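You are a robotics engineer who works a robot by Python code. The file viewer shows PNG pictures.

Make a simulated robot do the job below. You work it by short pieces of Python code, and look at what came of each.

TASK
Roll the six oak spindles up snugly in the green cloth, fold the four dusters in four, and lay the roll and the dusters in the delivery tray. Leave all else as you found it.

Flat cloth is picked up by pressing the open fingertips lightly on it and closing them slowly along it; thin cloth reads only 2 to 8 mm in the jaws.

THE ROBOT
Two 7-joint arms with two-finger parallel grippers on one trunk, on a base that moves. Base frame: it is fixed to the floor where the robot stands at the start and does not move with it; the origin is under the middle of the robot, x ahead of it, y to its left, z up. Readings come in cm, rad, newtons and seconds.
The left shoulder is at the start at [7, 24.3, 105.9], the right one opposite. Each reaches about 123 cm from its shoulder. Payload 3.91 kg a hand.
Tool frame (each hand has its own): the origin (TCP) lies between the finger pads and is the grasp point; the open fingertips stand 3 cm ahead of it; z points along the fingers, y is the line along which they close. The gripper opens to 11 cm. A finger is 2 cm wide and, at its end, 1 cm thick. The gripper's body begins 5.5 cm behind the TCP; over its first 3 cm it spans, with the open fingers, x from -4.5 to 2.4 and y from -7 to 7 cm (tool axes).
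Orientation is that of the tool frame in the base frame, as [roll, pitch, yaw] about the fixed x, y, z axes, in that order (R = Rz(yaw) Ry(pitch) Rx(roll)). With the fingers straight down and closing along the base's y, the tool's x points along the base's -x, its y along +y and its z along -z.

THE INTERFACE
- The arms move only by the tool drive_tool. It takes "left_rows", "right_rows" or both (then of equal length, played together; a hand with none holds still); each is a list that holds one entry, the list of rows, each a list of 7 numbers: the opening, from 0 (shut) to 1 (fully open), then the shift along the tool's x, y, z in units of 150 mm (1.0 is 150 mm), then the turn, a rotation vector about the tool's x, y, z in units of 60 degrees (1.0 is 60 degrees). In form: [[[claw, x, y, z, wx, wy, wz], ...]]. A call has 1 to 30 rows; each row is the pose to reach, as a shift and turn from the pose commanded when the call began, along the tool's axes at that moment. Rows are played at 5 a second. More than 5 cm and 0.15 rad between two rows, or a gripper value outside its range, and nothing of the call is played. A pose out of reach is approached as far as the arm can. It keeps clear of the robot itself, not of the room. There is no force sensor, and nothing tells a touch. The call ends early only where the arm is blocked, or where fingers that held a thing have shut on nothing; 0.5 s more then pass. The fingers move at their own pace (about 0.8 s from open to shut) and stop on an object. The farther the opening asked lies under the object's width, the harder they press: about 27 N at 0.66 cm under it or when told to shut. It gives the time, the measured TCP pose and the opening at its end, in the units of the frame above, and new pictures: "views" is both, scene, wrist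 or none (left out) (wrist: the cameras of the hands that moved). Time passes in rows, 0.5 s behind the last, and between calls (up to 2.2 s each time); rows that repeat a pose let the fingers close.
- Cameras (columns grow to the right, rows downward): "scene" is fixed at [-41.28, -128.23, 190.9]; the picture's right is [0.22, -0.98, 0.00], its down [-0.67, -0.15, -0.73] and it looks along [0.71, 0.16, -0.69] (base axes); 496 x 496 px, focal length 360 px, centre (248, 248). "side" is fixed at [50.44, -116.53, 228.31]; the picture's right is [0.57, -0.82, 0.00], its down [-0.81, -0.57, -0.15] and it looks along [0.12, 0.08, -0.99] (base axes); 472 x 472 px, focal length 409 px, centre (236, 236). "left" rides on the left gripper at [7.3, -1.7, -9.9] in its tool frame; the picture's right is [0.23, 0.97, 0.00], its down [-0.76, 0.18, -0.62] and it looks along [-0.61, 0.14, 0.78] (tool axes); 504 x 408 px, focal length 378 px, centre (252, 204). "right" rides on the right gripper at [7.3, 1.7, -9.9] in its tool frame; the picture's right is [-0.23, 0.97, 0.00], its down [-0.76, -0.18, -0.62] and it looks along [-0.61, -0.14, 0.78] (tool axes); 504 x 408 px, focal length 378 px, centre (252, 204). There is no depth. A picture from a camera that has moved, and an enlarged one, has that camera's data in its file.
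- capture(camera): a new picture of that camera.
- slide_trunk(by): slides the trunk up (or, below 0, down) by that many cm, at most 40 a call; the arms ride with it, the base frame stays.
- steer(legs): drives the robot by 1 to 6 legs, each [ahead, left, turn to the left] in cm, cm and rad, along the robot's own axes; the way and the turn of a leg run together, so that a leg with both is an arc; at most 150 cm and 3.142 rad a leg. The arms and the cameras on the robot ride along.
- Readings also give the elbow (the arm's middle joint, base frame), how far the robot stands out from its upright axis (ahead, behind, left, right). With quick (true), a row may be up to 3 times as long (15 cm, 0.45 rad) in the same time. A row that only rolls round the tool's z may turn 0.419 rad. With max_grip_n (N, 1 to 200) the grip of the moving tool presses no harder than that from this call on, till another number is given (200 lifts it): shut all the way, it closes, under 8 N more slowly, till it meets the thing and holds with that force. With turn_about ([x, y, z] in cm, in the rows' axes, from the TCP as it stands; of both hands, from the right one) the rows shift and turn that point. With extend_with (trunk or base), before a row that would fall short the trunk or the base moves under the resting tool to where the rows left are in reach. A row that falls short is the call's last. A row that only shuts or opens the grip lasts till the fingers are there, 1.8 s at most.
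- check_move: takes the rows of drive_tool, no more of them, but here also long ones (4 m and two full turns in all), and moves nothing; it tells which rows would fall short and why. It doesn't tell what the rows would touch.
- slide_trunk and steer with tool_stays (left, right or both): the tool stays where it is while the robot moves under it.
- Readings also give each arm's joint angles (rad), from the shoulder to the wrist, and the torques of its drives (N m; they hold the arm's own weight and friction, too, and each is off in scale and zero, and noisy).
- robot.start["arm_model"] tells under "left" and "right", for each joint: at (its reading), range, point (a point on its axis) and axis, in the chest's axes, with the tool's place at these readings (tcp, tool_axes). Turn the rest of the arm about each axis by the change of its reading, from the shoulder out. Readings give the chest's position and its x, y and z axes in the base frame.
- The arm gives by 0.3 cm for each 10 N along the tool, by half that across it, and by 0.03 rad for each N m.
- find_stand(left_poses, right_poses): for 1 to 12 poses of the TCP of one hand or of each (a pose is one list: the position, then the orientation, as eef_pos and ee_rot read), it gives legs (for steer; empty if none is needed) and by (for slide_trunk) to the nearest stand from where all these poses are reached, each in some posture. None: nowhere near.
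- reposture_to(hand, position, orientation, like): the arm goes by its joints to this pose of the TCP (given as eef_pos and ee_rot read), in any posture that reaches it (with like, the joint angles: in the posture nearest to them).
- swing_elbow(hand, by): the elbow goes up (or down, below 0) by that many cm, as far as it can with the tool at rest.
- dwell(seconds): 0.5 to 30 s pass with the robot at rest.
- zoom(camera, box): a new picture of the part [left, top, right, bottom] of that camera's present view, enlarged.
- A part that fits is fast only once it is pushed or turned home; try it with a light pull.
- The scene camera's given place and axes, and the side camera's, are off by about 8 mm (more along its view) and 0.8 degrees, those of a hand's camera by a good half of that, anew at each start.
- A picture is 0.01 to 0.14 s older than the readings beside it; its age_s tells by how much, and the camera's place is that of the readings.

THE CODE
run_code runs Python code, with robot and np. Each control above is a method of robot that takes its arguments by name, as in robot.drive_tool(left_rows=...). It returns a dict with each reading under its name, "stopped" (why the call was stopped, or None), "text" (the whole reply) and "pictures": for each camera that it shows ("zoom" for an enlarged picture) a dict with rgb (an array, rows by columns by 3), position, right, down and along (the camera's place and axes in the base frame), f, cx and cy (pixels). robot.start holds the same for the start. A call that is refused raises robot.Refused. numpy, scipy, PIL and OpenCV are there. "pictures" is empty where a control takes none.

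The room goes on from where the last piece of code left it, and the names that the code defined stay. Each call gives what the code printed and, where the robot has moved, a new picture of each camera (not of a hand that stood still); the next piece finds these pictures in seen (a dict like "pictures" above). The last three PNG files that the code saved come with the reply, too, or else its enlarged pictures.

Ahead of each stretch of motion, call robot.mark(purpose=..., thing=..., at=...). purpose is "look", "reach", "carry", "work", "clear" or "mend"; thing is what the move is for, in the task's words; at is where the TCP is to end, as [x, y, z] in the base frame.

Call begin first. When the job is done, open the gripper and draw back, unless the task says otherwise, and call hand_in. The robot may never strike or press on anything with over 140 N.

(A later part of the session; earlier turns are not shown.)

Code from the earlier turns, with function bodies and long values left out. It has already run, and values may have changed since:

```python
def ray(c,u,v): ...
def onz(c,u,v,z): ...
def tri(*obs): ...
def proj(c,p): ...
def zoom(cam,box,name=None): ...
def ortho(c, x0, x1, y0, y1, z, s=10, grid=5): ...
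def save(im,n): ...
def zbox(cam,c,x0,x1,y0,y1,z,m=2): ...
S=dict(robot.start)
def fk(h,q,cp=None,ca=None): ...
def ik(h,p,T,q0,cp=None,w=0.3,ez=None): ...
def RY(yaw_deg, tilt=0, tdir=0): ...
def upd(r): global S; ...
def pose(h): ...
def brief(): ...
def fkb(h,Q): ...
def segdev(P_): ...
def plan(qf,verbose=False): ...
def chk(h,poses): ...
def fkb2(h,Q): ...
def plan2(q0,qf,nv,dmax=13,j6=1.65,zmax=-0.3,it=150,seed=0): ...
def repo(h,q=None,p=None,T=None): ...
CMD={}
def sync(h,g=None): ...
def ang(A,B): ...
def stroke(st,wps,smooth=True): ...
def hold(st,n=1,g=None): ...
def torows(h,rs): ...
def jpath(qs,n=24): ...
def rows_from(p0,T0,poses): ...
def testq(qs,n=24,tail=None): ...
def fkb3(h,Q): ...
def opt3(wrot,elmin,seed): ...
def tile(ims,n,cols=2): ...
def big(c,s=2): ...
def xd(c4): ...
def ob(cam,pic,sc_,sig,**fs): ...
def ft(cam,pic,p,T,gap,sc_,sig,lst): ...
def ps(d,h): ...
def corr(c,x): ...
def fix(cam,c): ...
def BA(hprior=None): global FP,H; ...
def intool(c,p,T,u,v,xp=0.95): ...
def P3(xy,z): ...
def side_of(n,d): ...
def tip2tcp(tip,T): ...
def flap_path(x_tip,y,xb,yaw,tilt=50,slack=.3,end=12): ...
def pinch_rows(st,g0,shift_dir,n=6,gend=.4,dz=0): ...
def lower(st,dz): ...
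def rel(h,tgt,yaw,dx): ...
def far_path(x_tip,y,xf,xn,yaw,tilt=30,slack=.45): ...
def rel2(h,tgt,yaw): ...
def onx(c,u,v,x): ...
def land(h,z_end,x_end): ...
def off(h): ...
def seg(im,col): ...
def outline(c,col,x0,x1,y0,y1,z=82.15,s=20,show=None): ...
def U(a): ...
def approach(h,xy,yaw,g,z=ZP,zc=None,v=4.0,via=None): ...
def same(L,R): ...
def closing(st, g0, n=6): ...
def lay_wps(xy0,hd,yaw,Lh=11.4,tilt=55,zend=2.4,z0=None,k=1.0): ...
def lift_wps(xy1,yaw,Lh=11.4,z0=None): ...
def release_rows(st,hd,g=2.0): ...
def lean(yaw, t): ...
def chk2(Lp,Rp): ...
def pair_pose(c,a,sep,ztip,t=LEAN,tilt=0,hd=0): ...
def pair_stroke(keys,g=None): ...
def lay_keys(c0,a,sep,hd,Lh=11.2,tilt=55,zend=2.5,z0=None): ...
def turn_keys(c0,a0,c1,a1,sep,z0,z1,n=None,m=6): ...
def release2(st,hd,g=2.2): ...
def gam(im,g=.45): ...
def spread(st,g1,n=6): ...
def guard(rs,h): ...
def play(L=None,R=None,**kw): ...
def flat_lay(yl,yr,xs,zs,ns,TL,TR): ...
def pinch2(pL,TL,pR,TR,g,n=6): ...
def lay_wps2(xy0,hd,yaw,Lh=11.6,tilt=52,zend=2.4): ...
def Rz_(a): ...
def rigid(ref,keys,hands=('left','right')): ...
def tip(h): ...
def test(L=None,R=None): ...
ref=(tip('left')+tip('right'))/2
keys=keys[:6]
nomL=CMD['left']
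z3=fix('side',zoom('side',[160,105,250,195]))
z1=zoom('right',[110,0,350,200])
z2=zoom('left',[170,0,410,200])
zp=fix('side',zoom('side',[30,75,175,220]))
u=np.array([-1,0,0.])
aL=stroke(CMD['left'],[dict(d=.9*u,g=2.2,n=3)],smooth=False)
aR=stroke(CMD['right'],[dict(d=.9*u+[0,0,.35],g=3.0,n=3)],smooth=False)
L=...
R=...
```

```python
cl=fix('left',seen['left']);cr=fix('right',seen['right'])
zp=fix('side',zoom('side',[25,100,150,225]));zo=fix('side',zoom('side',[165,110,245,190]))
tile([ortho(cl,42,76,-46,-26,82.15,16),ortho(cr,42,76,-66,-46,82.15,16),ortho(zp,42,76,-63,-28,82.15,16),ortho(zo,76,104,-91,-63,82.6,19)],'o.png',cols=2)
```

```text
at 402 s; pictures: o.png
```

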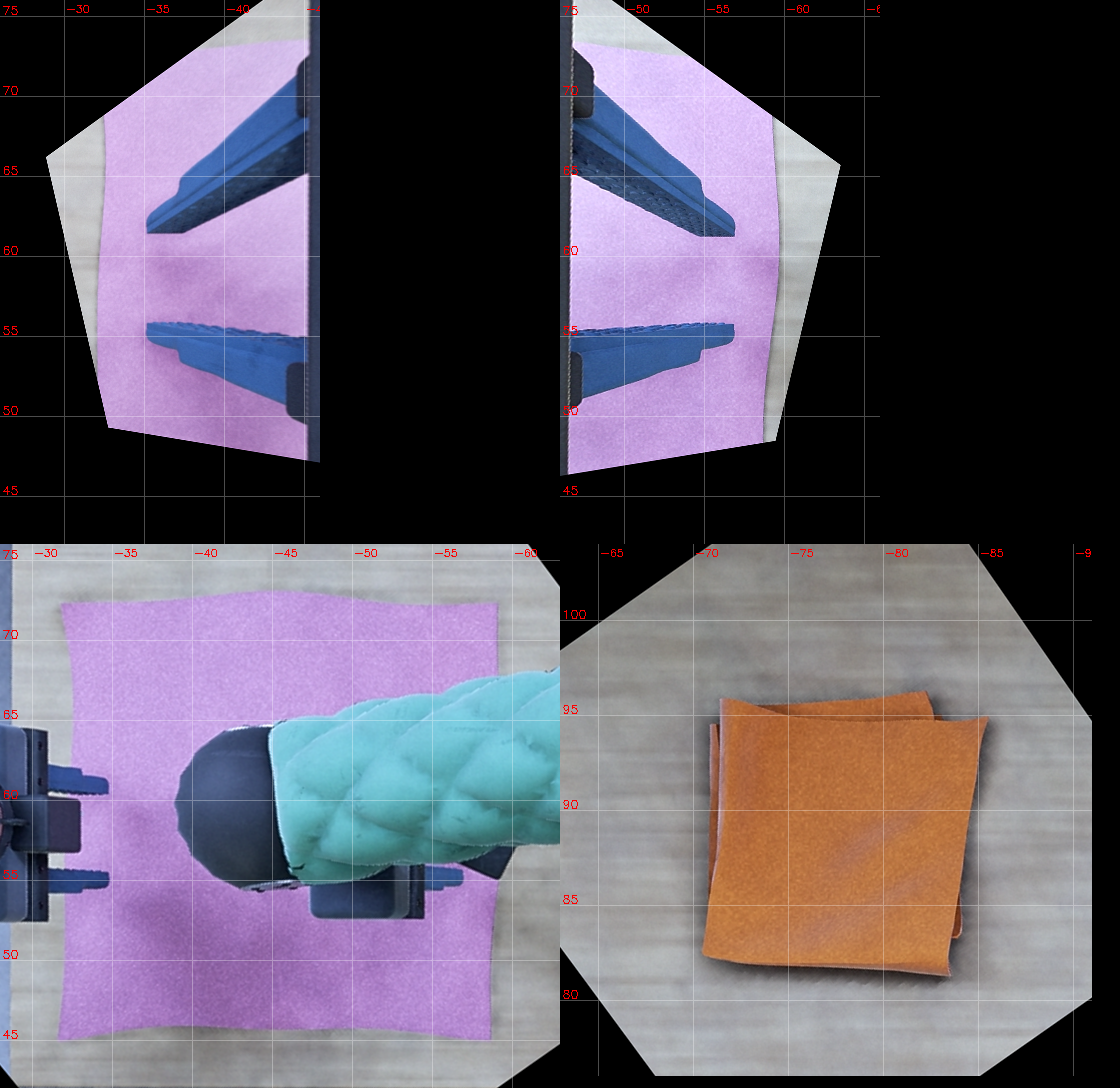

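```python
robot.mark(purpose='work',thing='pink duster',at=[58.3,-35,84.9])
pinch2([58.3,-35.0,84.9],RY(90),[58.3,-56.9,84.9],RY(-90),4.5)
print(S['left_finger_gap'],S['right_finger_gap'])
if min(S['left_finger_gap'],S['right_finger_gap'])>0.12:
    robot.mark(purpose='work',thing='pink duster',at=[46.5,-35,98.3])
    L=stroke(CMD['left'],[dict(d=[0,0,2],v=1.2),dict(d=[-.5,0,6],v=2.4),dict(p=[56,-35,97.5],v=2.2),dict(p=[46.5,-35.0,98.5],v=2.4)])
    R=stroke(CMD['right'],[dict(d=[0,0,2],v=1.2),dict(d=[-.5,0,6],v=2.4),dict(p=[56,-56.9,97.5],v=2.2),dict(p=[46.5,-56.9,98.5],v=2.4)])
    test(L,R)
    play(L=L,R=R,resync=False)
```

```text
left at [ 58.34 -35.11  85.17] err [ 0.04 -0.11  0.27] rot err [-0.005, 0.002, 0.002] gap 0.26 elbow [38.9, 8.5, 120.3] t 406.0
right at [ 58.33 -56.87  85.15] err [0.03 0.03 0.25] rot err [0.0, -0.004, 0.002] gap 0.26 elbow [60.1, -104.4, 120.8] t 406.0
0.26 0.26
left 13 rows; max step 2.27 0.0
right 13 rows; max step 2.27 0.0
left hand would fall short: row 12, 13 (row 12: joint 4 at its end (1 is at the shoulder); short by 0.6 cm and 0.0 rad; the last pose is in reach with the trunk moved by 5.0 cm; with extend_with the robot looks for a place from which the rows are in reach)
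Traceback (most recent call last):
  File "code109", line 9, in <module>
    play(L=L,R=R,resync=False)
    ~~~~^^^^^^^^^^^^^^^^^^^^^^
  File "code85", line 14, in play
    return _play(L=L,R=R,**kw)
  File "code14", line 36, in play
    if 'every row is in reach' not in c: raise RuntimeError(c)
                                         ^^^^^^^^^^^^^^^^^^^^^
RuntimeError: left hand would fall short: row 12, 13 (row 12: joint 4 at its end (1 is at the shoulder); short by 0.6 cm and 0.0 rad; the last pose is in reach with the trunk moved by 5.0 cm; with extend_with the robot looks for a place from which the rows are in reach)
at 406 s; pictures: scene, right, left, side
```

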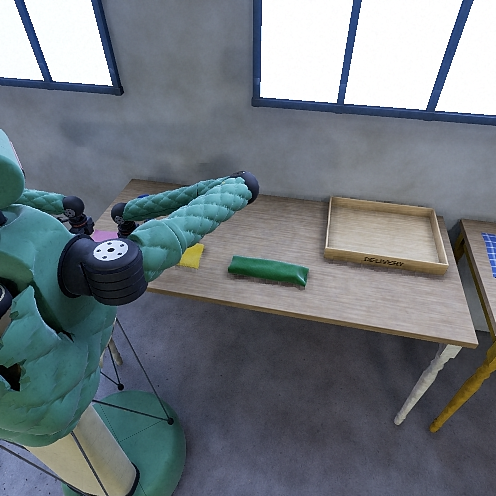

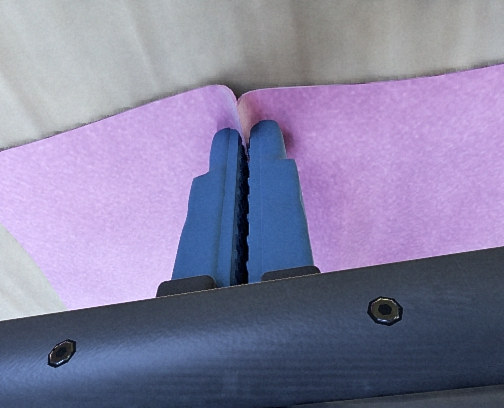

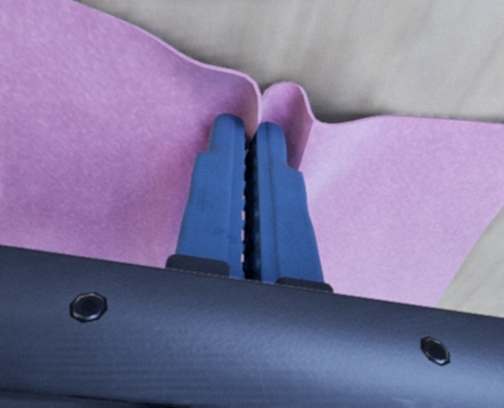

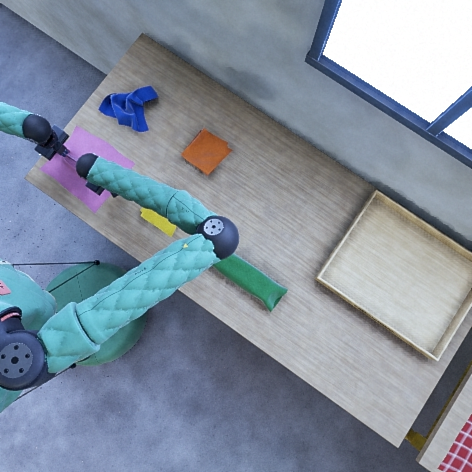

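```python
robot.mark(purpose='work',thing='pink duster',at=[67.4,-36.5,86.3])
def first_fold(h,y0,y1,yaw,xs,x0,hd):
    return stroke(CMD[h],[dict(d=[0,0,2],v=1.2),dict(d=[0,0,6],v=2.4),dict(p=[xs+(x0-xs)*.25,y0+(y1-y0)*.25,97.6],v=2.2),dict(p=[x0,y1,98.5],v=2.2)])
L=first_fold('left',-35,-36.5,90,58.3,48.5,0);R=first_fold('right',-56.9,-58.4,-90,58.3,48.5,0)
L+=hold(L[-1],1);R+=hold(R[-1],1)
L+=stroke(L[-1],lay_wps2(np.array([48.5,-36.5]),0,90));R+=stroke(R[-1],lay_wps2(np.array([48.5,-58.4]),0,-90))
test(L,R)
play(L=L,R=R,resync=False)
```

```text
left 26 rows; max step 2.37 0.11
right 26 rows; max step 2.37 0.11
every row is in reach
left at [ 67.34 -36.52  86.23] err [-0.02 -0.02 -0.02] rot err [-0.004, 0.002, 0.005] gap 0.26 elbow [50.4, -2.1, 118.0] t 411.7
right at [ 67.31 -58.38  86.3 ] err [-0.05  0.02  0.05] rot err [-0.0, -0.004, -0.003] gap 0.26 elbow [60.1, -101.2, 114.6] t 411.7
at 412 s; pictures: scene, right, left, side
```

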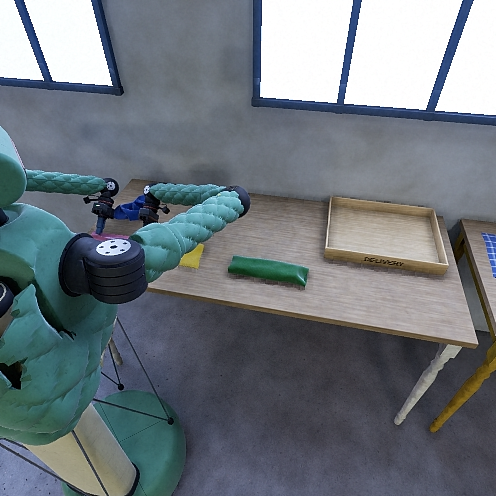

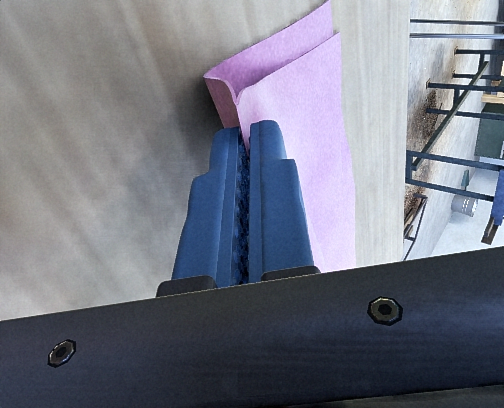

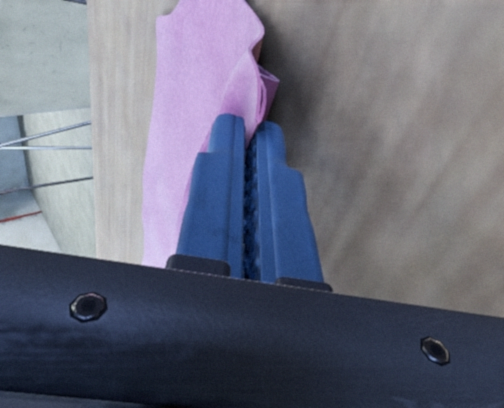

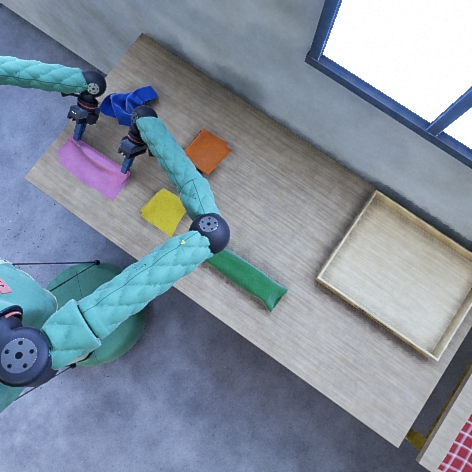

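```python
zp=fix('side',zoom('side',[45,115,145,215]));z1=zoom('right',[160,0,380,200]);z2=zoom('left',[110,0,330,200])
tile([gam(z1['rgb'],.9),gam(z2['rgb'],.9),ortho(zp,46,74,-65,-29,82.5,17)],'h.png')
```

```text
at 416 s; pictures: h.png
```

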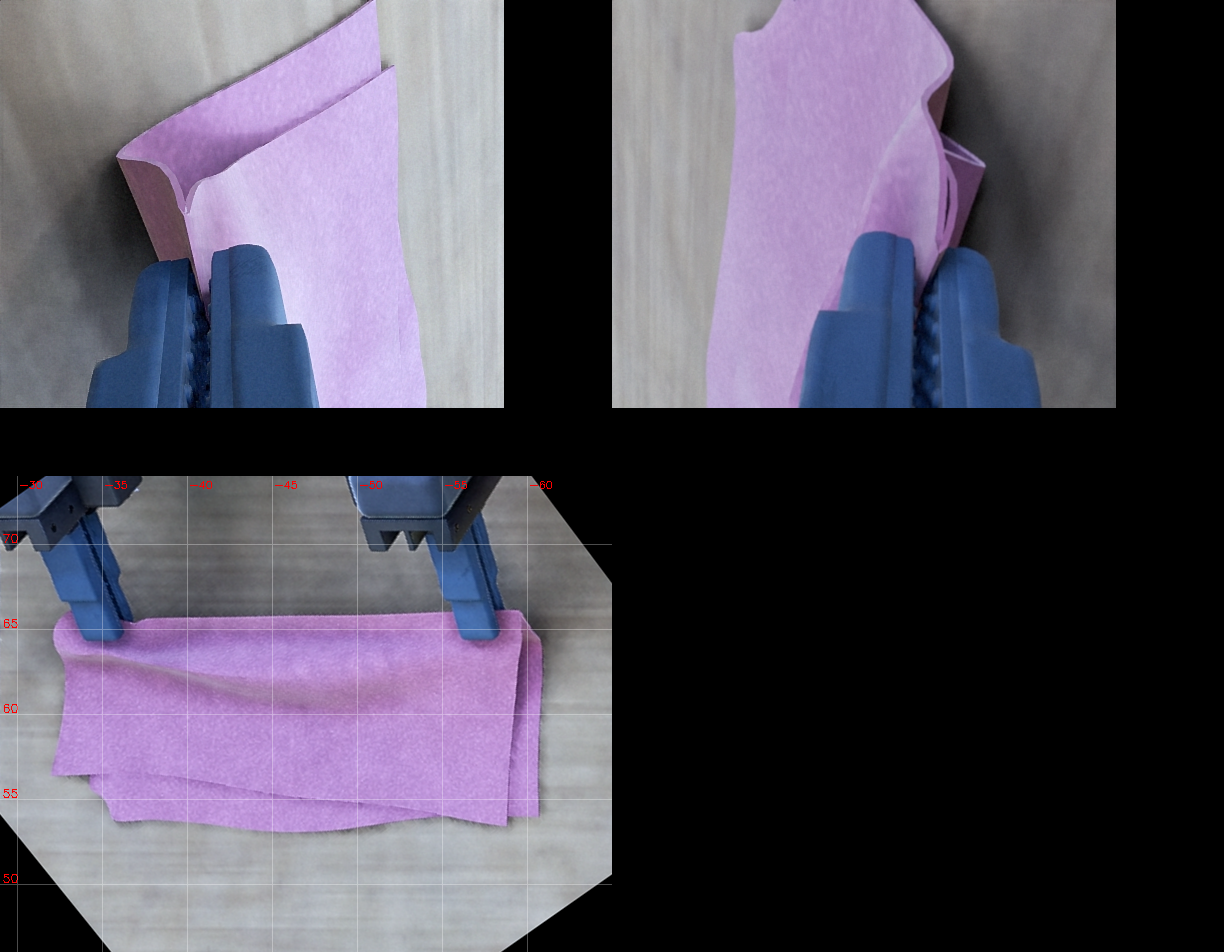

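```python
zp=fix('side',zoom('side',[45,115,115,185]));z2=zoom('left',[130,0,250,100]);z1=zoom('left',[200,20,310,130]);z4=zoom('scene',[80,200,160,280])
tile([ortho(zp,50,70,-48,-28,82.3,25,grid=0),z2['rgb'],z1['rgb'],z4['rgb']],'h.png')
```

```text
at 416 s; pictures: h.png
```

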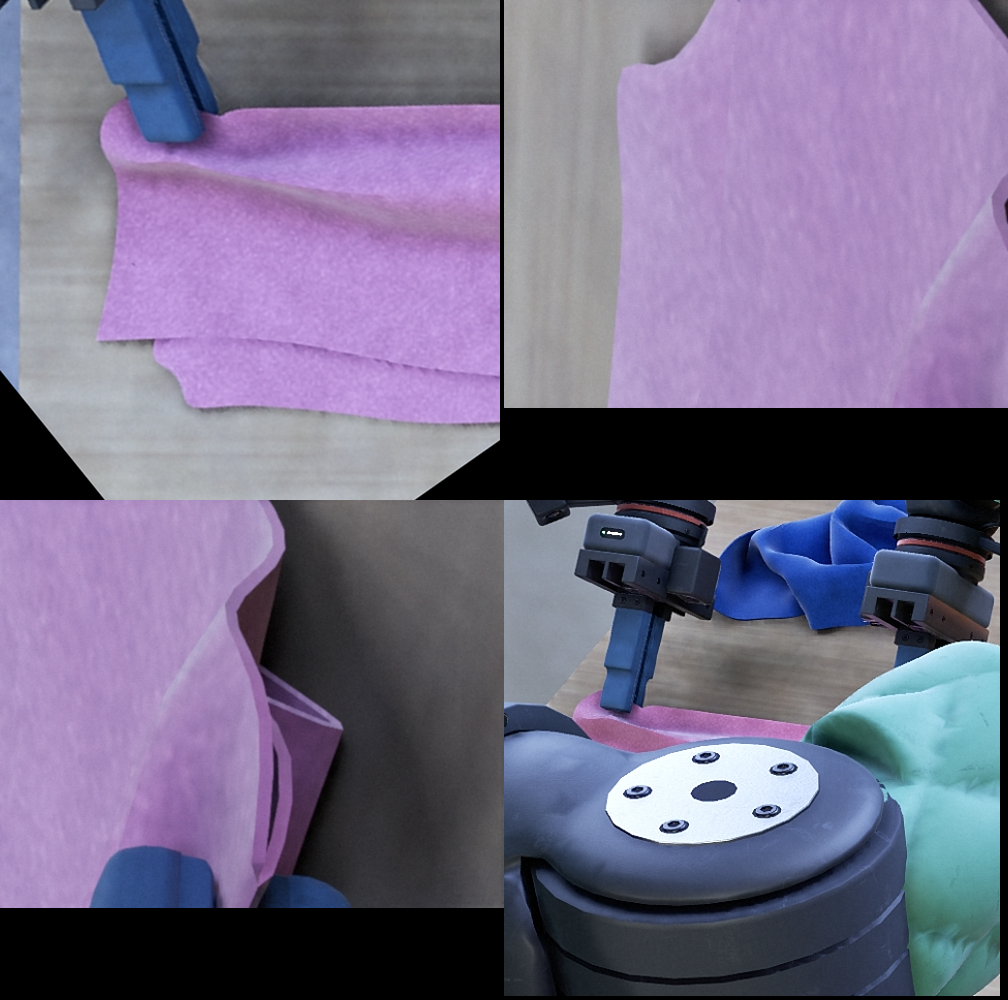

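```python
robot.mark(purpose='mend',thing='pink duster',at=[72,-37.5,86.7])
def tiltpose(xy,z,yaw,tl,hd):
    T=RY(yaw,tl,hd);return dict(p=tip2tcp(P3(xy,z),T),T=T)
L=stroke(CMD['left'],[dict(**tiltpose([70,-37.5],84.4,90,42,0),n=6)]);R=stroke(CMD['right'],[dict(**tiltpose([70,-59.4],84.4,-90,42,0),n=6)])
test(L,R)
play(L=L,R=R,resync=False)
zp=fix('side',zoom('side',[50,110,150,210]));z1=zoom('right',[160,0,380,200]);z2=zoom('left',[110,0,330,200])
tile([gam(z1['rgb'],.9),gam(z2['rgb'],.9),ortho(zp,50,78,-65,-29,82.5,17)],'h.png')
```

```text
left 8 rows; max step 0.79 0.029
right 8 rows; max step 0.79 0.029
every row is in reach
left at [ 72.   -37.47  86.55] err [-0.01  0.03 -0.08] rot err [-0.007, 0.002, 0.003] gap 0.26 elbow [51.6, -3.3, 119.2] t 418.3
right at [ 72.01 -59.31  86.6 ] err [ 0.    0.09 -0.03] rot err [0.002, -0.0, -0.002] gap 0.26 elbow [60.5, -101.3, 116.8] t 418.3
at 418 s; pictures: scene, right, left, side, h.png
```

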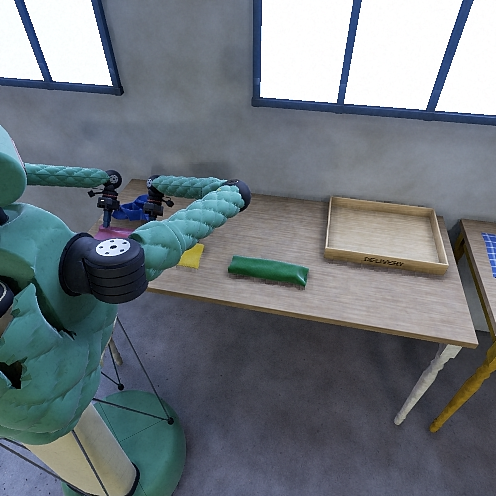

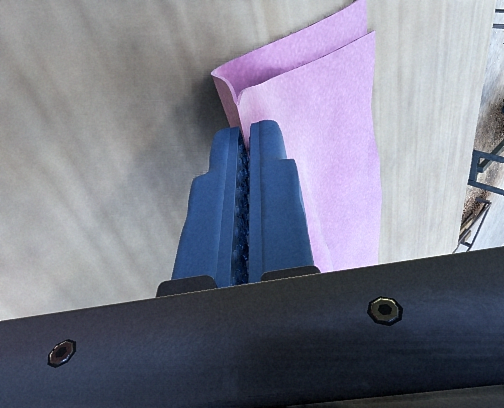

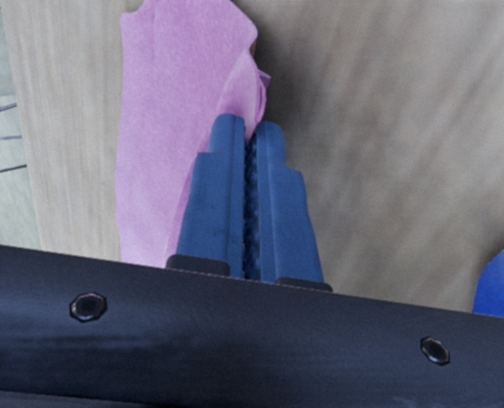

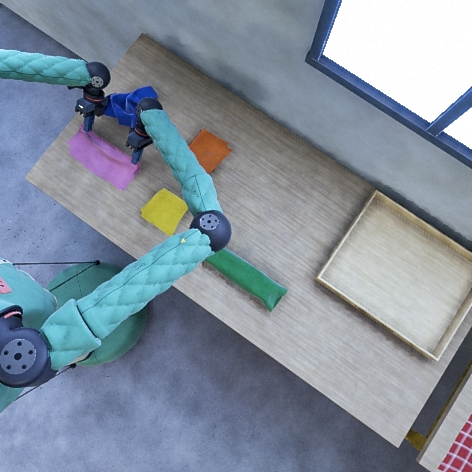

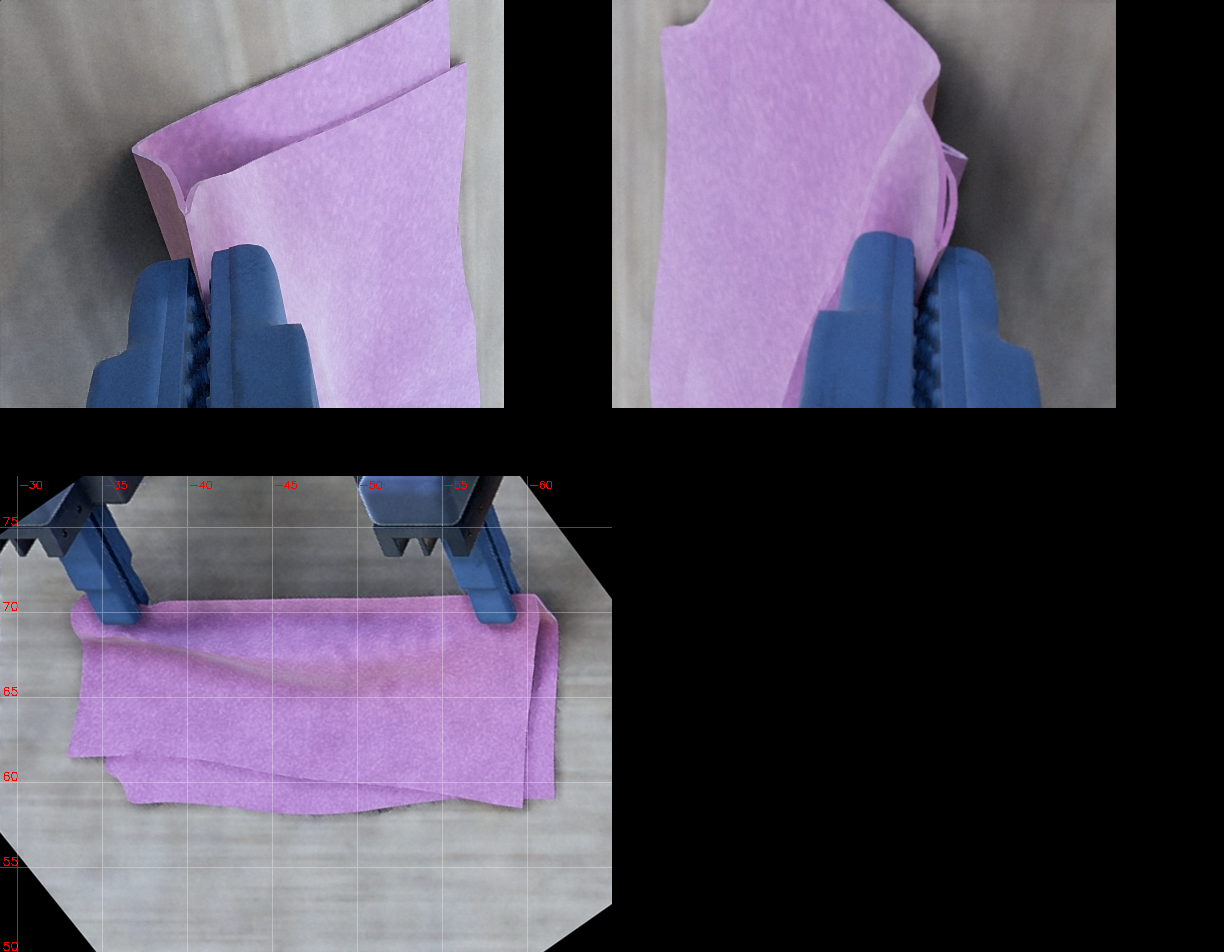

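```python
robot.mark(purpose='mend',thing='pink duster',at=[60.5,-35.5,88])
u=np.array([1,0,0.])
a=stroke(CMD['left'],[dict(d=.9*u,g=2.2,n=3)],smooth=False)
T=lean(90,22)
L=a+stroke(a[-1],[dict(d=2.6*u+[0,0,1.3],n=2.4),dict(d=[-.5,0,4],n=2),dict(p=tip2tcp([64,-36.5,89],lean(90,18)),T=lean(90,18),g=2.2,n=5.5),dict(p=tip2tcp([60.5,-37.5,85.2],T),T=T,g=2.2,n=3)])
test(L)
play(L=L,resync=False)
zp=fix('side',zoom('side',[50,110,150,210]));z2=zoom('left',[130,0,380,200])
tile([gam(z2['rgb'],.9),ortho(zp,50,78,-65,-29,82.5,17)],'h.png')
```

```text
left 18 rows; max step 2.02 0.143
every row is in reach
left at [ 60.52 -36.34  87.94] err [ 0.02  0.04 -0.04] rot err [0.002, 0.006, 0.001] gap 2.15 elbow [34.2, 11.3, 120.3] t 422.4
at 422 s; pictures: scene, left, side, h.png
```

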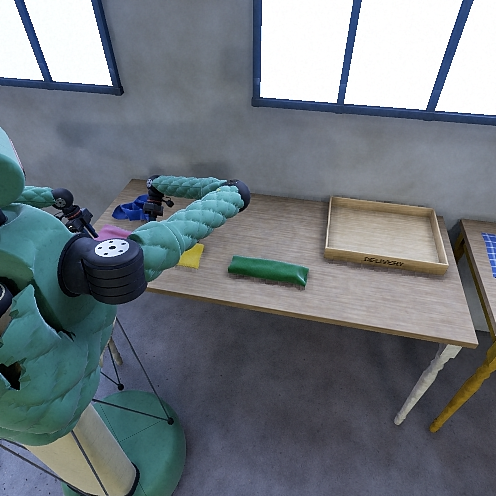

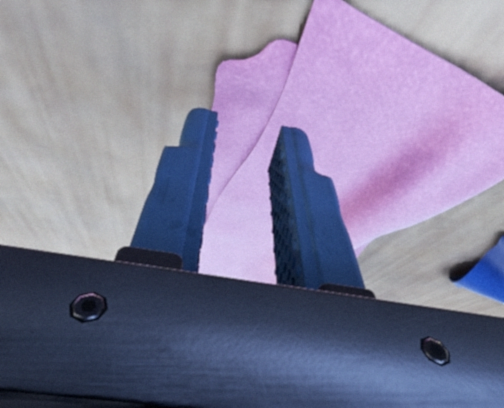

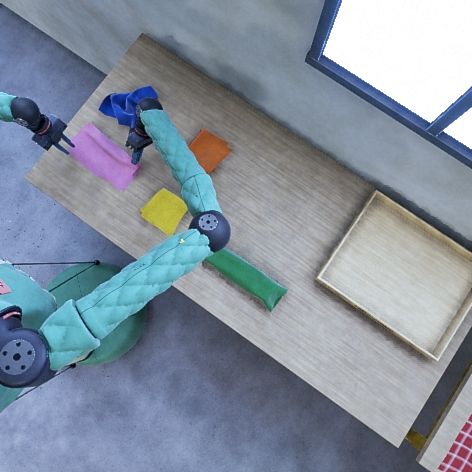

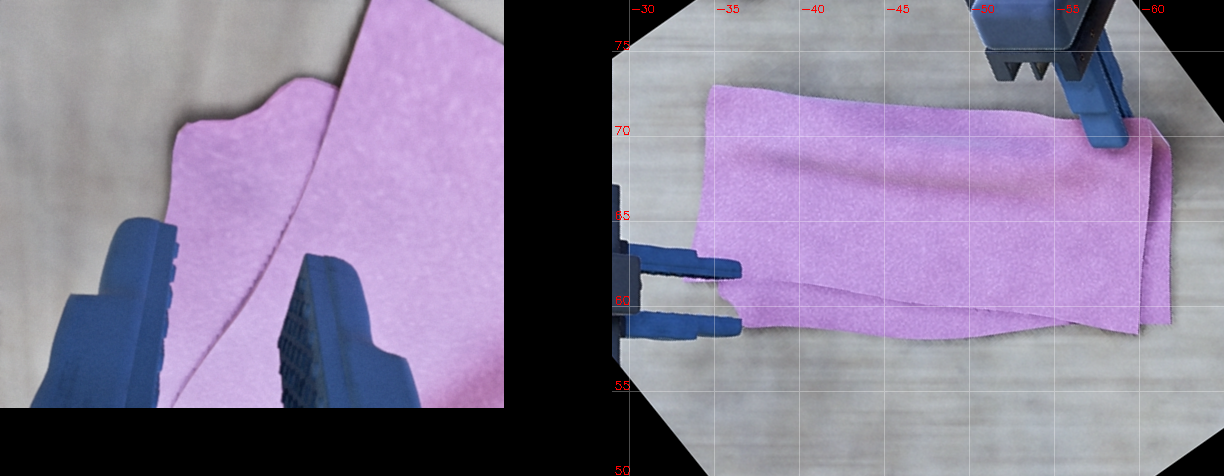

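```python
robot.mark(purpose='mend',thing='pink duster',at=[62.4,-39,85.05])
cl=fix('left',seen['left'])
for uv in((217,62),(245,57),(277,39),(296,43),(314,0)): print(uv,onz(cl,*uv,82.35))
L=stroke(CMD['left'],[dict(p=[60.15,-35.9,86.6],T=RY(90),g=0,n=4),dict(p=[60.15,-35.9,85.05],n=3)])
test(L);play(L=L,resync=False)
```

```text
(217, 62) [ 59.16 -36.59  82.35]
(245, 57) [ 60.15 -36.06  82.35]
(277, 39) [ 61.09 -35.    82.35]
(296, 43) [ 61.78 -34.97  82.35]
(314, 0) [ 61.83 -33.32  82.35]
left 9 rows; max step 0.52 0.096
every row is in reach
left at [ 60.15 -35.89  85.22] err [0.   0.01 0.17] rot err [-0.007, 0.002, 0.003] gap 0.0 elbow [40.1, 7.7, 120.2] t 424.3
at 424 s; pictures: scene, left, side
```

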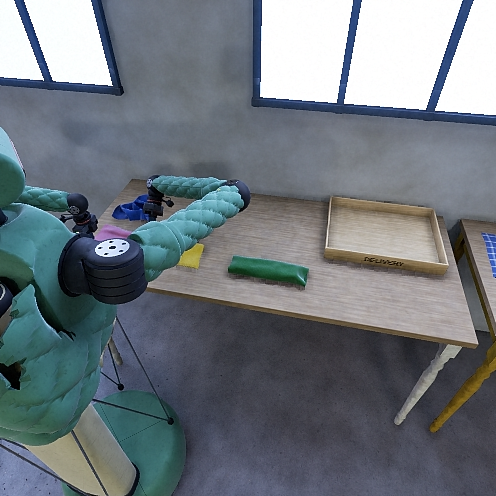

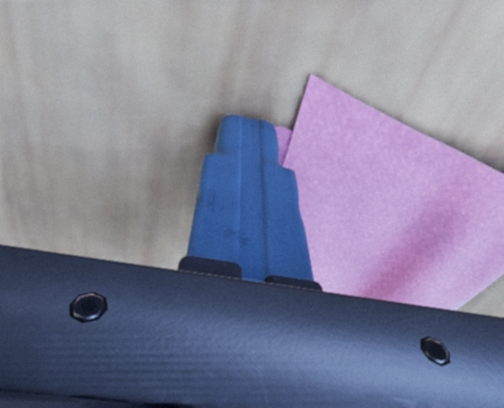

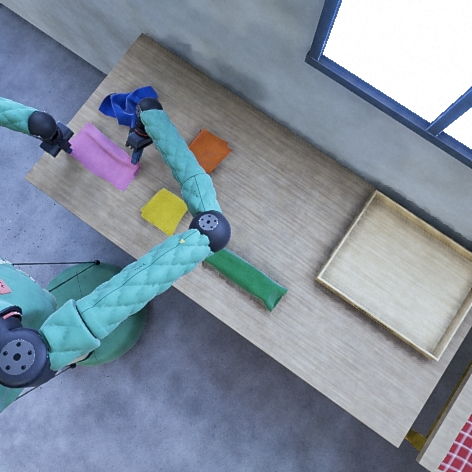

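```python
d=np.array([2.4,-3.4,0])
L=stroke(CMD['left'],[dict(d=d+[0,0,-.08],n=7)]);R=stroke(CMD['right'],[dict(d=d,n=7)])
L+=stroke(L[-1],[dict(d=[.3,-.5,1.8],n=2)],smooth=False)
play(L=L,R=R,resync=False)
zp=fix('side',zoom('side',[50,110,150,210]));z2=zoom('left',[130,0,380,200])
tile([gam(z2['rgb'],.9),ortho(zp,50,78,-68,-32,82.5,17)],'h.png')
```

```text
left at [ 62.84 -39.84  86.75] err [-0.01 -0.04 -0.02] rot err [-0.0, 0.004, 0.003] gap 0.0 elbow [44.1, 4.7, 120.4] t 427.0
right at [ 74.35 -62.77  86.67] err [-0.06  0.03  0.04] rot err [0.002, -0.0, -0.0] gap 0.26 elbow [60.1, -102.8, 117.3] t 427.0
at 427 s; pictures: scene, right, left, side, h.png
```

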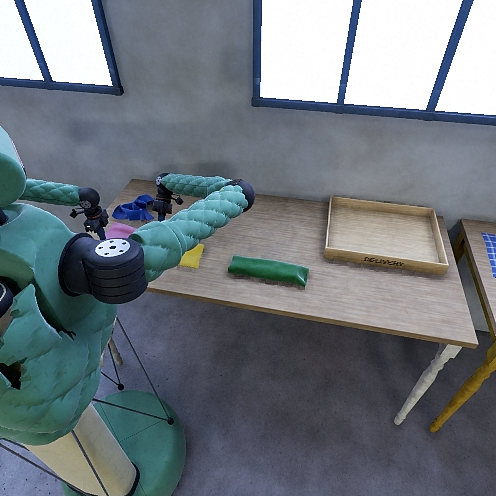

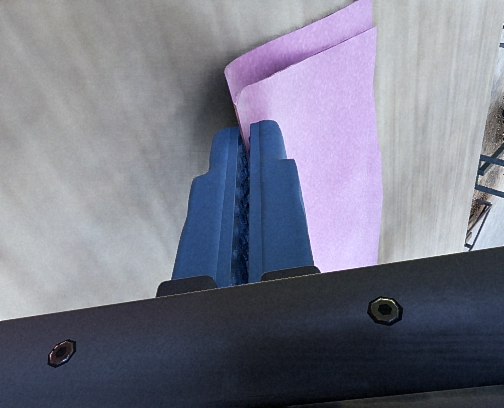

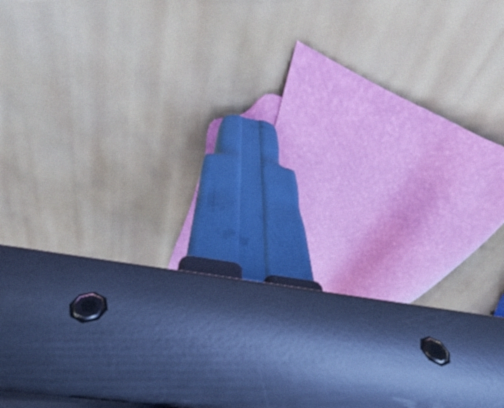

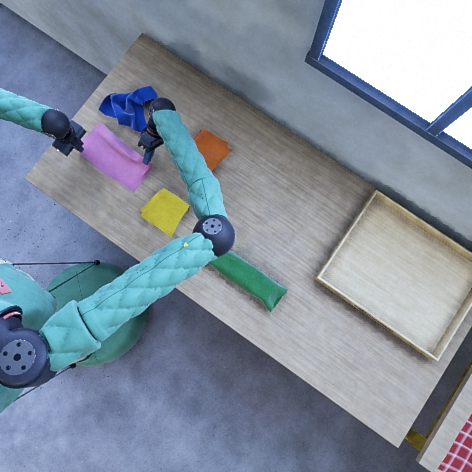

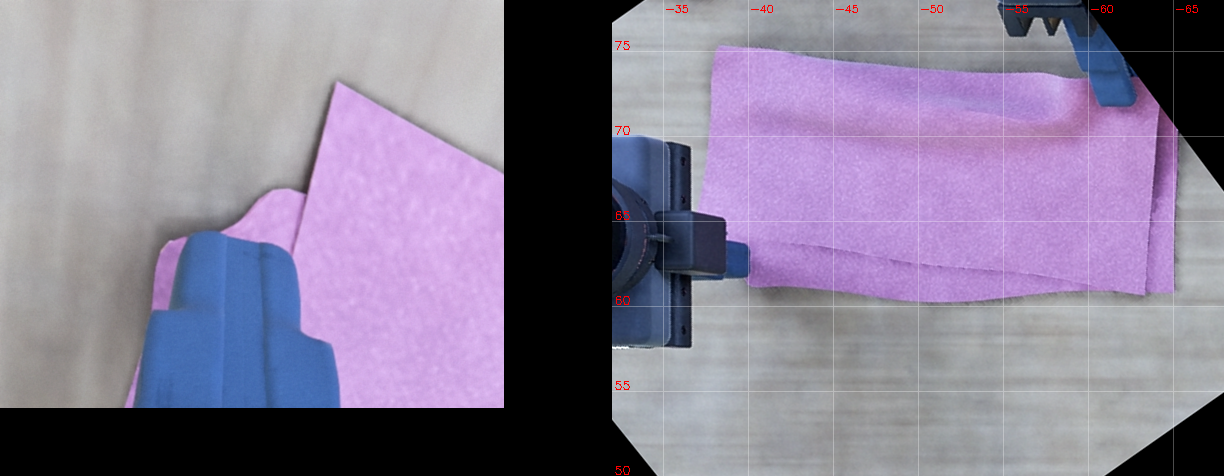

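```python
robot.mark(purpose='reach',thing='pink duster',at=[62.3,-50.9,87.5])
u=np.array([1,0,0.])
a=stroke(CMD['right'],[dict(d=.9*u,g=2.2,n=3)],smooth=False)
(pL,TL),(pR,TR)=pair_pose([67.8,-51.3],176,10.3,85.0)
R=a+stroke(a[-1],[dict(d=2.4*u+[0,0,1.4],n=2.4),dict(d=[0,0,4],n=2),dict(p=pR+[1.5,-1.5,3],T=RY(-15,8,0),g=5,n=10),dict(p=pR,T=TR,n=3)])
L=stroke(CMD['left'],[dict(d=[-.5,0,3],n=3),dict(p=pL+[-2,3,2.5],T=lean(160,6),g=5,n=12),dict(p=pL,T=TL,n=5)])
L,R=same(L,R)
test(L,R)
play(L=L,R=R,resync=False)
cl=fix('left',seen['left']);cr=fix('right',seen['right'])
zp=fix('side',zoom('side',[60,105,160,205]))
tile([ortho(cl,56,70,-66,-36,82.25,18),ortho(cr,66,80,-66,-36,82.5,18),ortho(zp,54,80,-68,-34,82.3,16)],'o.png',cols=1)
```

```text
left 23 rows; max step 1.01 0.102
right 23 rows; max step 1.55 0.137
every row is in reach
left at [ 62.29 -50.87  87.92] err [ 0.04  0.04 -0.05] rot err [-0.005, 0.002, 0.002] gap 5.02 elbow [49.3, -2.1, 114.2] t 431.8
right at [ 73.3  -51.65  87.92] err [-0.05  0.04 -0.05] rot err [-0.004, -0.001, 0.002] gap 5.05 elbow [61.6, -99.0, 118.6] t 431.8
at 432 s; pictures: scene, right, left, side, o.png
```

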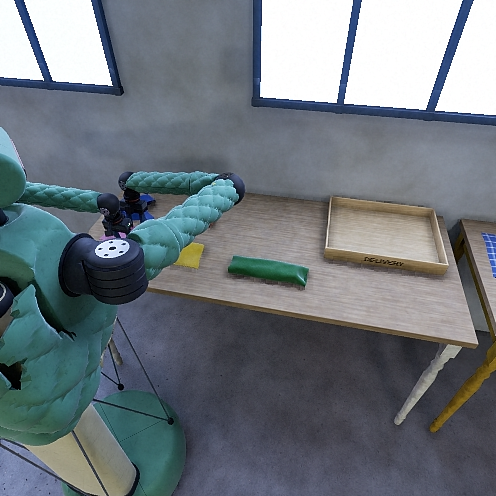

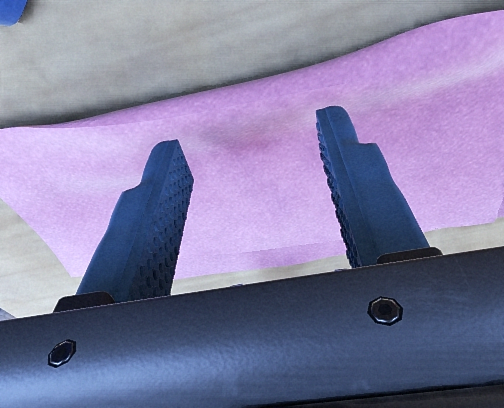

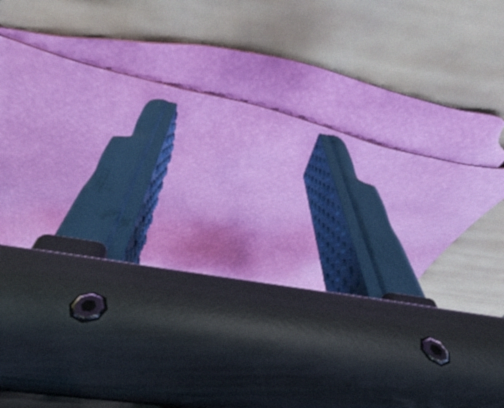

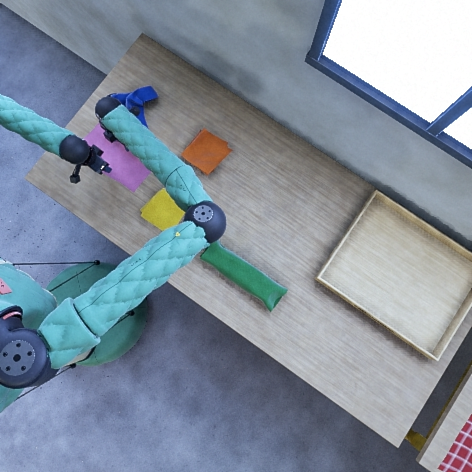

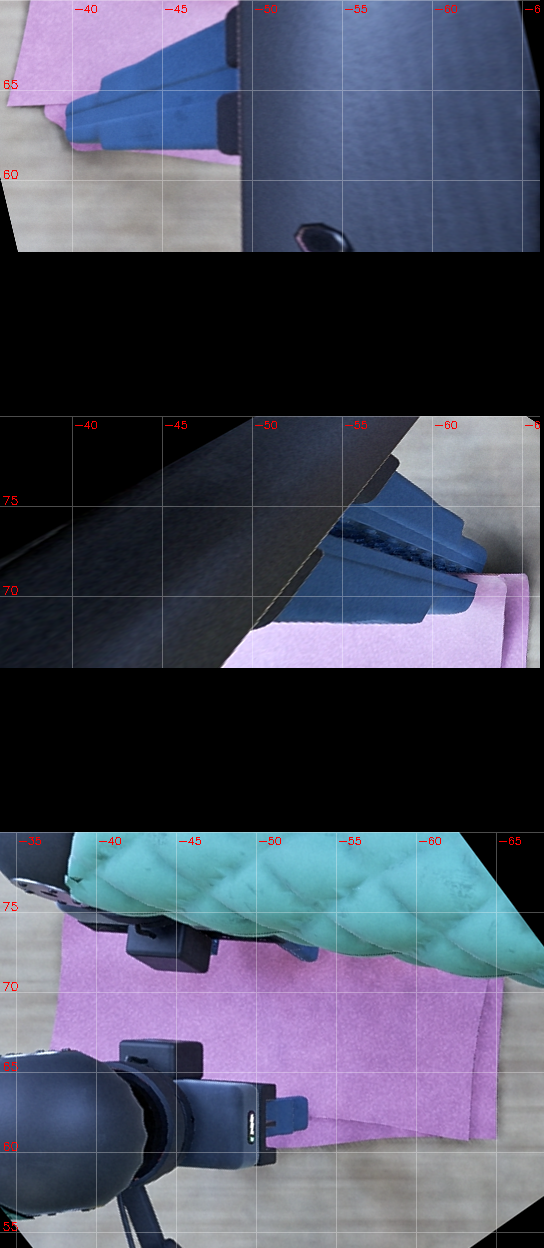

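```python
cl=fix('left',seen['left']);cr=fix('right',seen['right'])
tile([ortho(cl,57,69,-66,-36,82.25,30),ortho(cr,68,80,-66,-36,82.8,30)],'o.png',cols=1)
for uv in((170,43),(250,53),(330,73),(160,81),(250,101),(330,123)): print(uv,onz(cl,*uv,82.25))
for uv in((160,105),(240,87),(330,62)): print(uv,onz(cr,*uv,82.3),onz(cr,*uv,82.8),onz(cr,*uv,83.3))
```

```text
(170, 43) [ 60.68 -54.24  82.25]
(250, 53) [ 60.53 -51.22  82.25]
(330, 73) [ 60.77 -47.99  82.25]
(160, 81) [ 62.31 -54.63  82.25]
(250, 101) [ 62.56 -50.89  82.25]
(330, 123) [ 63.   -47.27  82.25]
(160, 105) [ 74.32 -48.18  82.3 ] [ 74.58 -48.38  82.8 ] [ 74.83 -48.59  83.3 ]
(240, 87) [ 74.07 -51.67  82.3 ] [ 74.33 -51.75  82.8 ] [ 74.6  -51.83  83.3 ]
(330, 62) [ 74.   -55.38  82.3 ] [ 74.26 -55.33  82.8 ] [ 74.53 -55.28  83.3 ]
at 432 s; pictures: o.png
```

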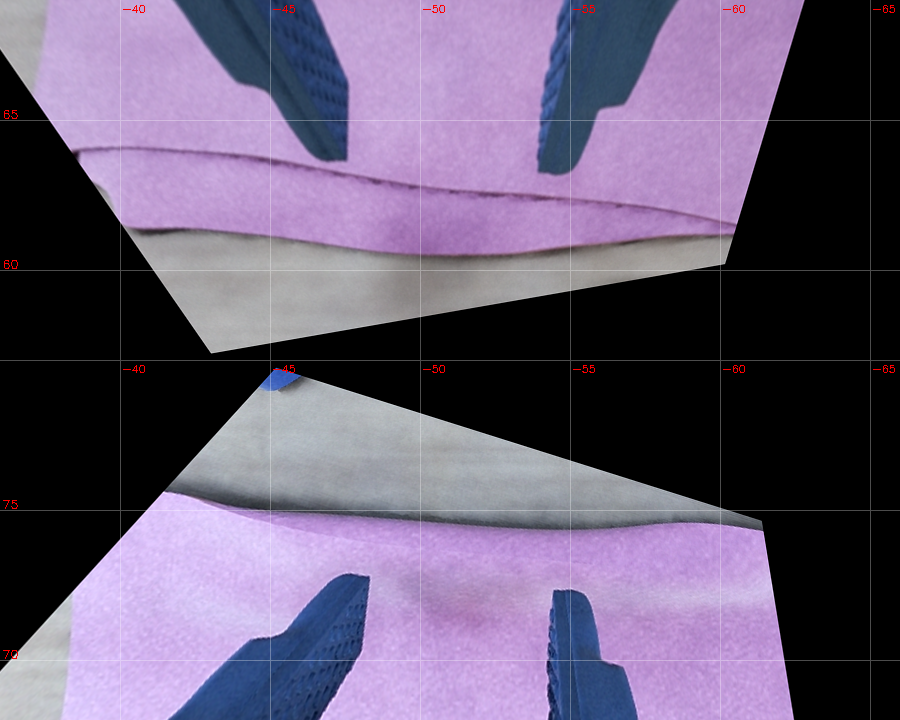

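```python
robot.mark(purpose='work',thing='pink duster',at=[62.15,-50.6,85.0])
(pL,TL),(pR,TR)=pair_pose([67.95,-51.0],175.7,10.8,82.05)
pinch2(pL,TL,pR+[0,0,.05],TR,5.0)
L=stroke(CMD['left'],[dict(d=[0,0,2.8],v=1.1)]);R=stroke(CMD['right'],[dict(d=[0,0,2.8],v=1.1)])
play(L=L,R=R,resync=False)
z1=zoom('right',[140,30,360,220]);z2=zoom('left',[140,30,360,220])
tile([gam(z2['rgb'],.9),gam(z1['rgb'],.9)],'h.png')
```

```text
left at [ 62.22 -50.5   85.27] err [0.07 0.06 0.25] rot err [-0.005, 0.004, 0.003] gap 0.81 elbow [48.9, -2.0, 113.2] t 440.6
right at [ 73.75 -51.38  85.27] err [-0.    0.06  0.2 ] rot err [-0.004, -0.005, 0.006] gap 0.58 elbow [61.5, -98.2, 117.0] t 440.6
left at [ 62.22 -50.54  87.82] err [ 0.07  0.02 -0.  ] rot err [-0.005, 0.006, 0.003] gap 0.26 elbow [49.1, -1.8, 114.3] t 442.2
right at [ 73.71 -51.43  87.87] err [-0.04  0.01 -0.  ] rot err [0.003, -0.002, 0.007] gap 0.29 elbow [61.6, -98.7, 118.71] t 442.2
at 442 s; pictures: scene, right, left, side, h.png
```

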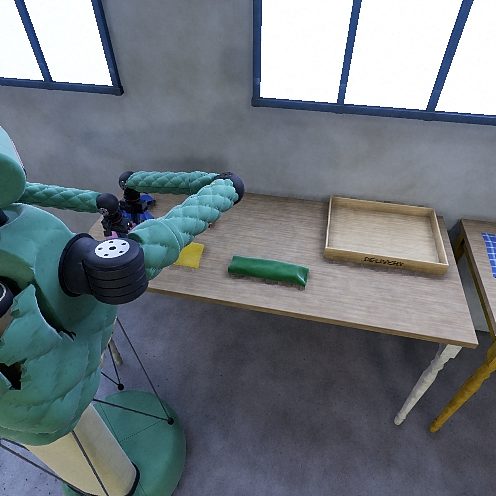

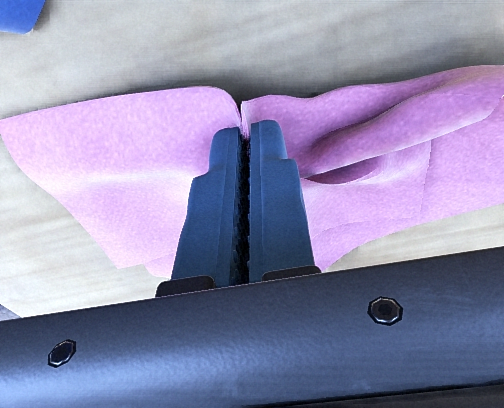

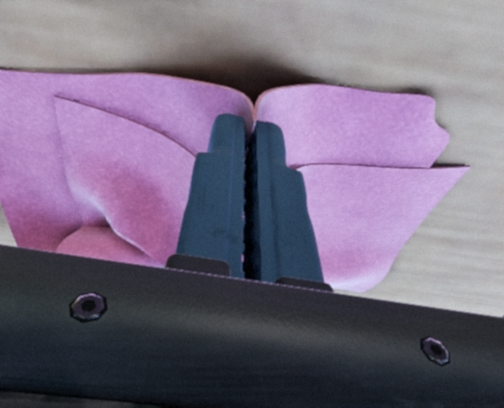

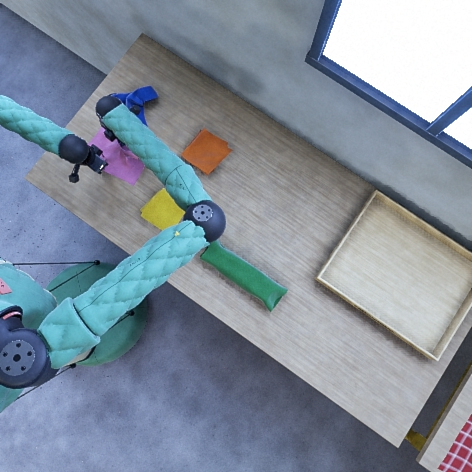

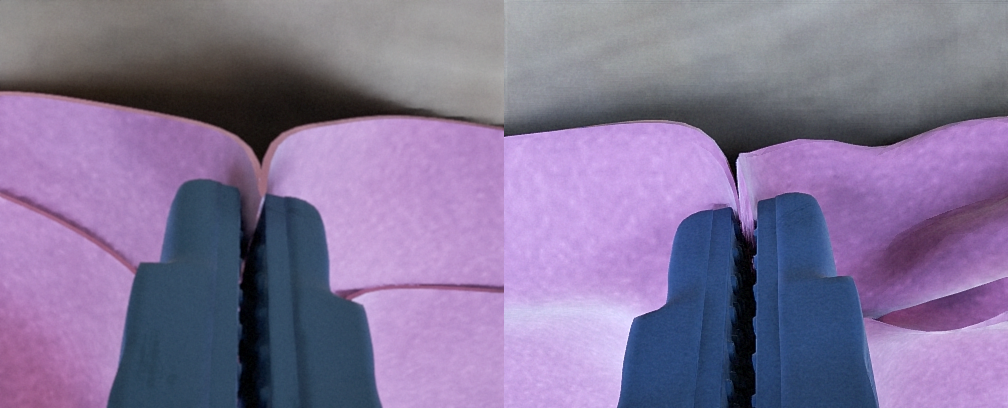

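```python
cl=fix('left',seen['left']);cr=fix('right',seen['right'])
zp=fix('side',zoom('side',[75,115,155,195]))
z1=zoom('right',[280,40,504,240]);z2=zoom('left',[0,60,224,260])
tile([ortho(zp,56,79,-66,-36,82.4,17),ortho(cl,56,79,-66,-36,82.4,17),z2['rgb'],z1['rgb']],'o.png',cols=2)
```

```text
at 442 s; pictures: o.png
```

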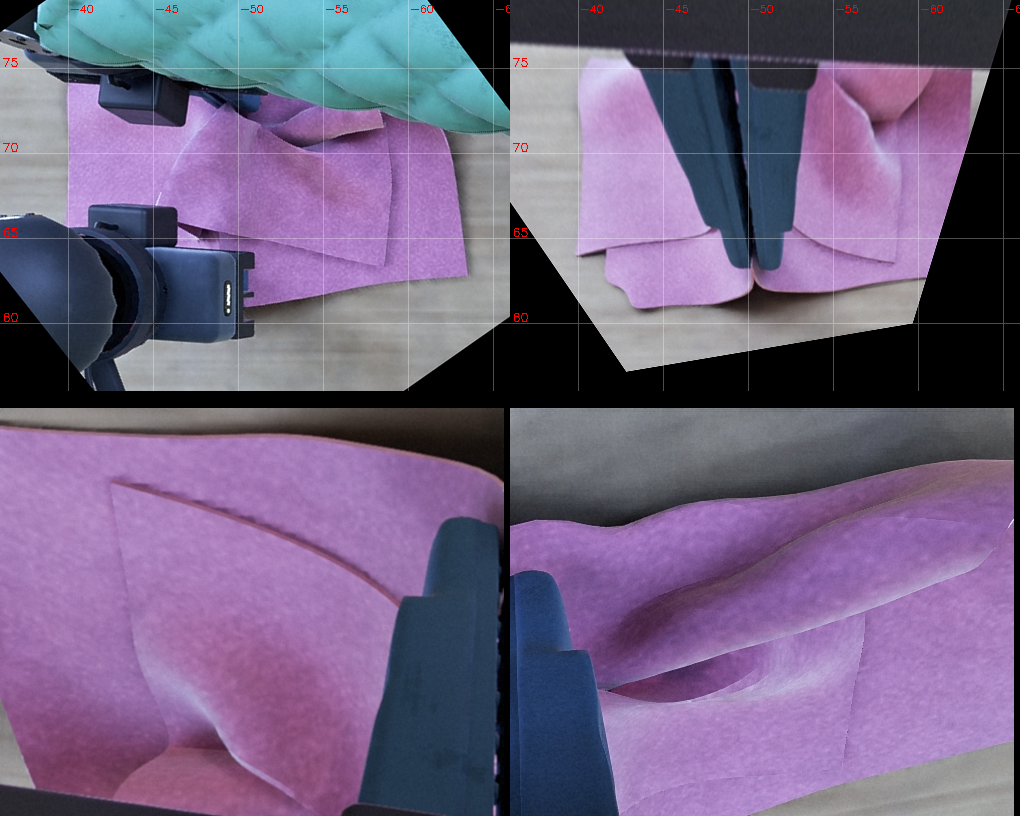

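```python
robot.mark(purpose='work',thing='pink duster',at=[62.15,-50.6,98.0])
L=stroke(CMD['left'],[dict(d=[0,0,10.2],v=1.8)]);R=stroke(CMD['right'],[dict(d=[0,0,10.2],v=1.8)])
play(L=L,R=R,resync=False)
z1=zoom('right',[120,0,380,220]);z2=zoom('left',[120,0,380,220]);z3=zoom('side',[70,110,150,190]);z4=zoom('scene',[80,190,160,270])
tile([gam(z2['rgb'],.9),gam(z1['rgb'],.9),z3['rgb'],z4['rgb']],'h.png')
```

```text
left at [ 62.26 -50.5   97.99] err [ 0.11  0.06 -0.03] rot err [-0.005, 0.006, 0.003] gap 0.26 elbow [49.8, -1.1, 119.3] t 444.2
right at [ 73.72 -51.38  98.1 ] err [-0.03  0.06  0.03] rot err [0.005, -0.002, 0.006] gap 0.29 elbow [61.9, -99.7, 123.9] t 444.2
at 446 s; pictures: scene, right, left, side, h.png
```

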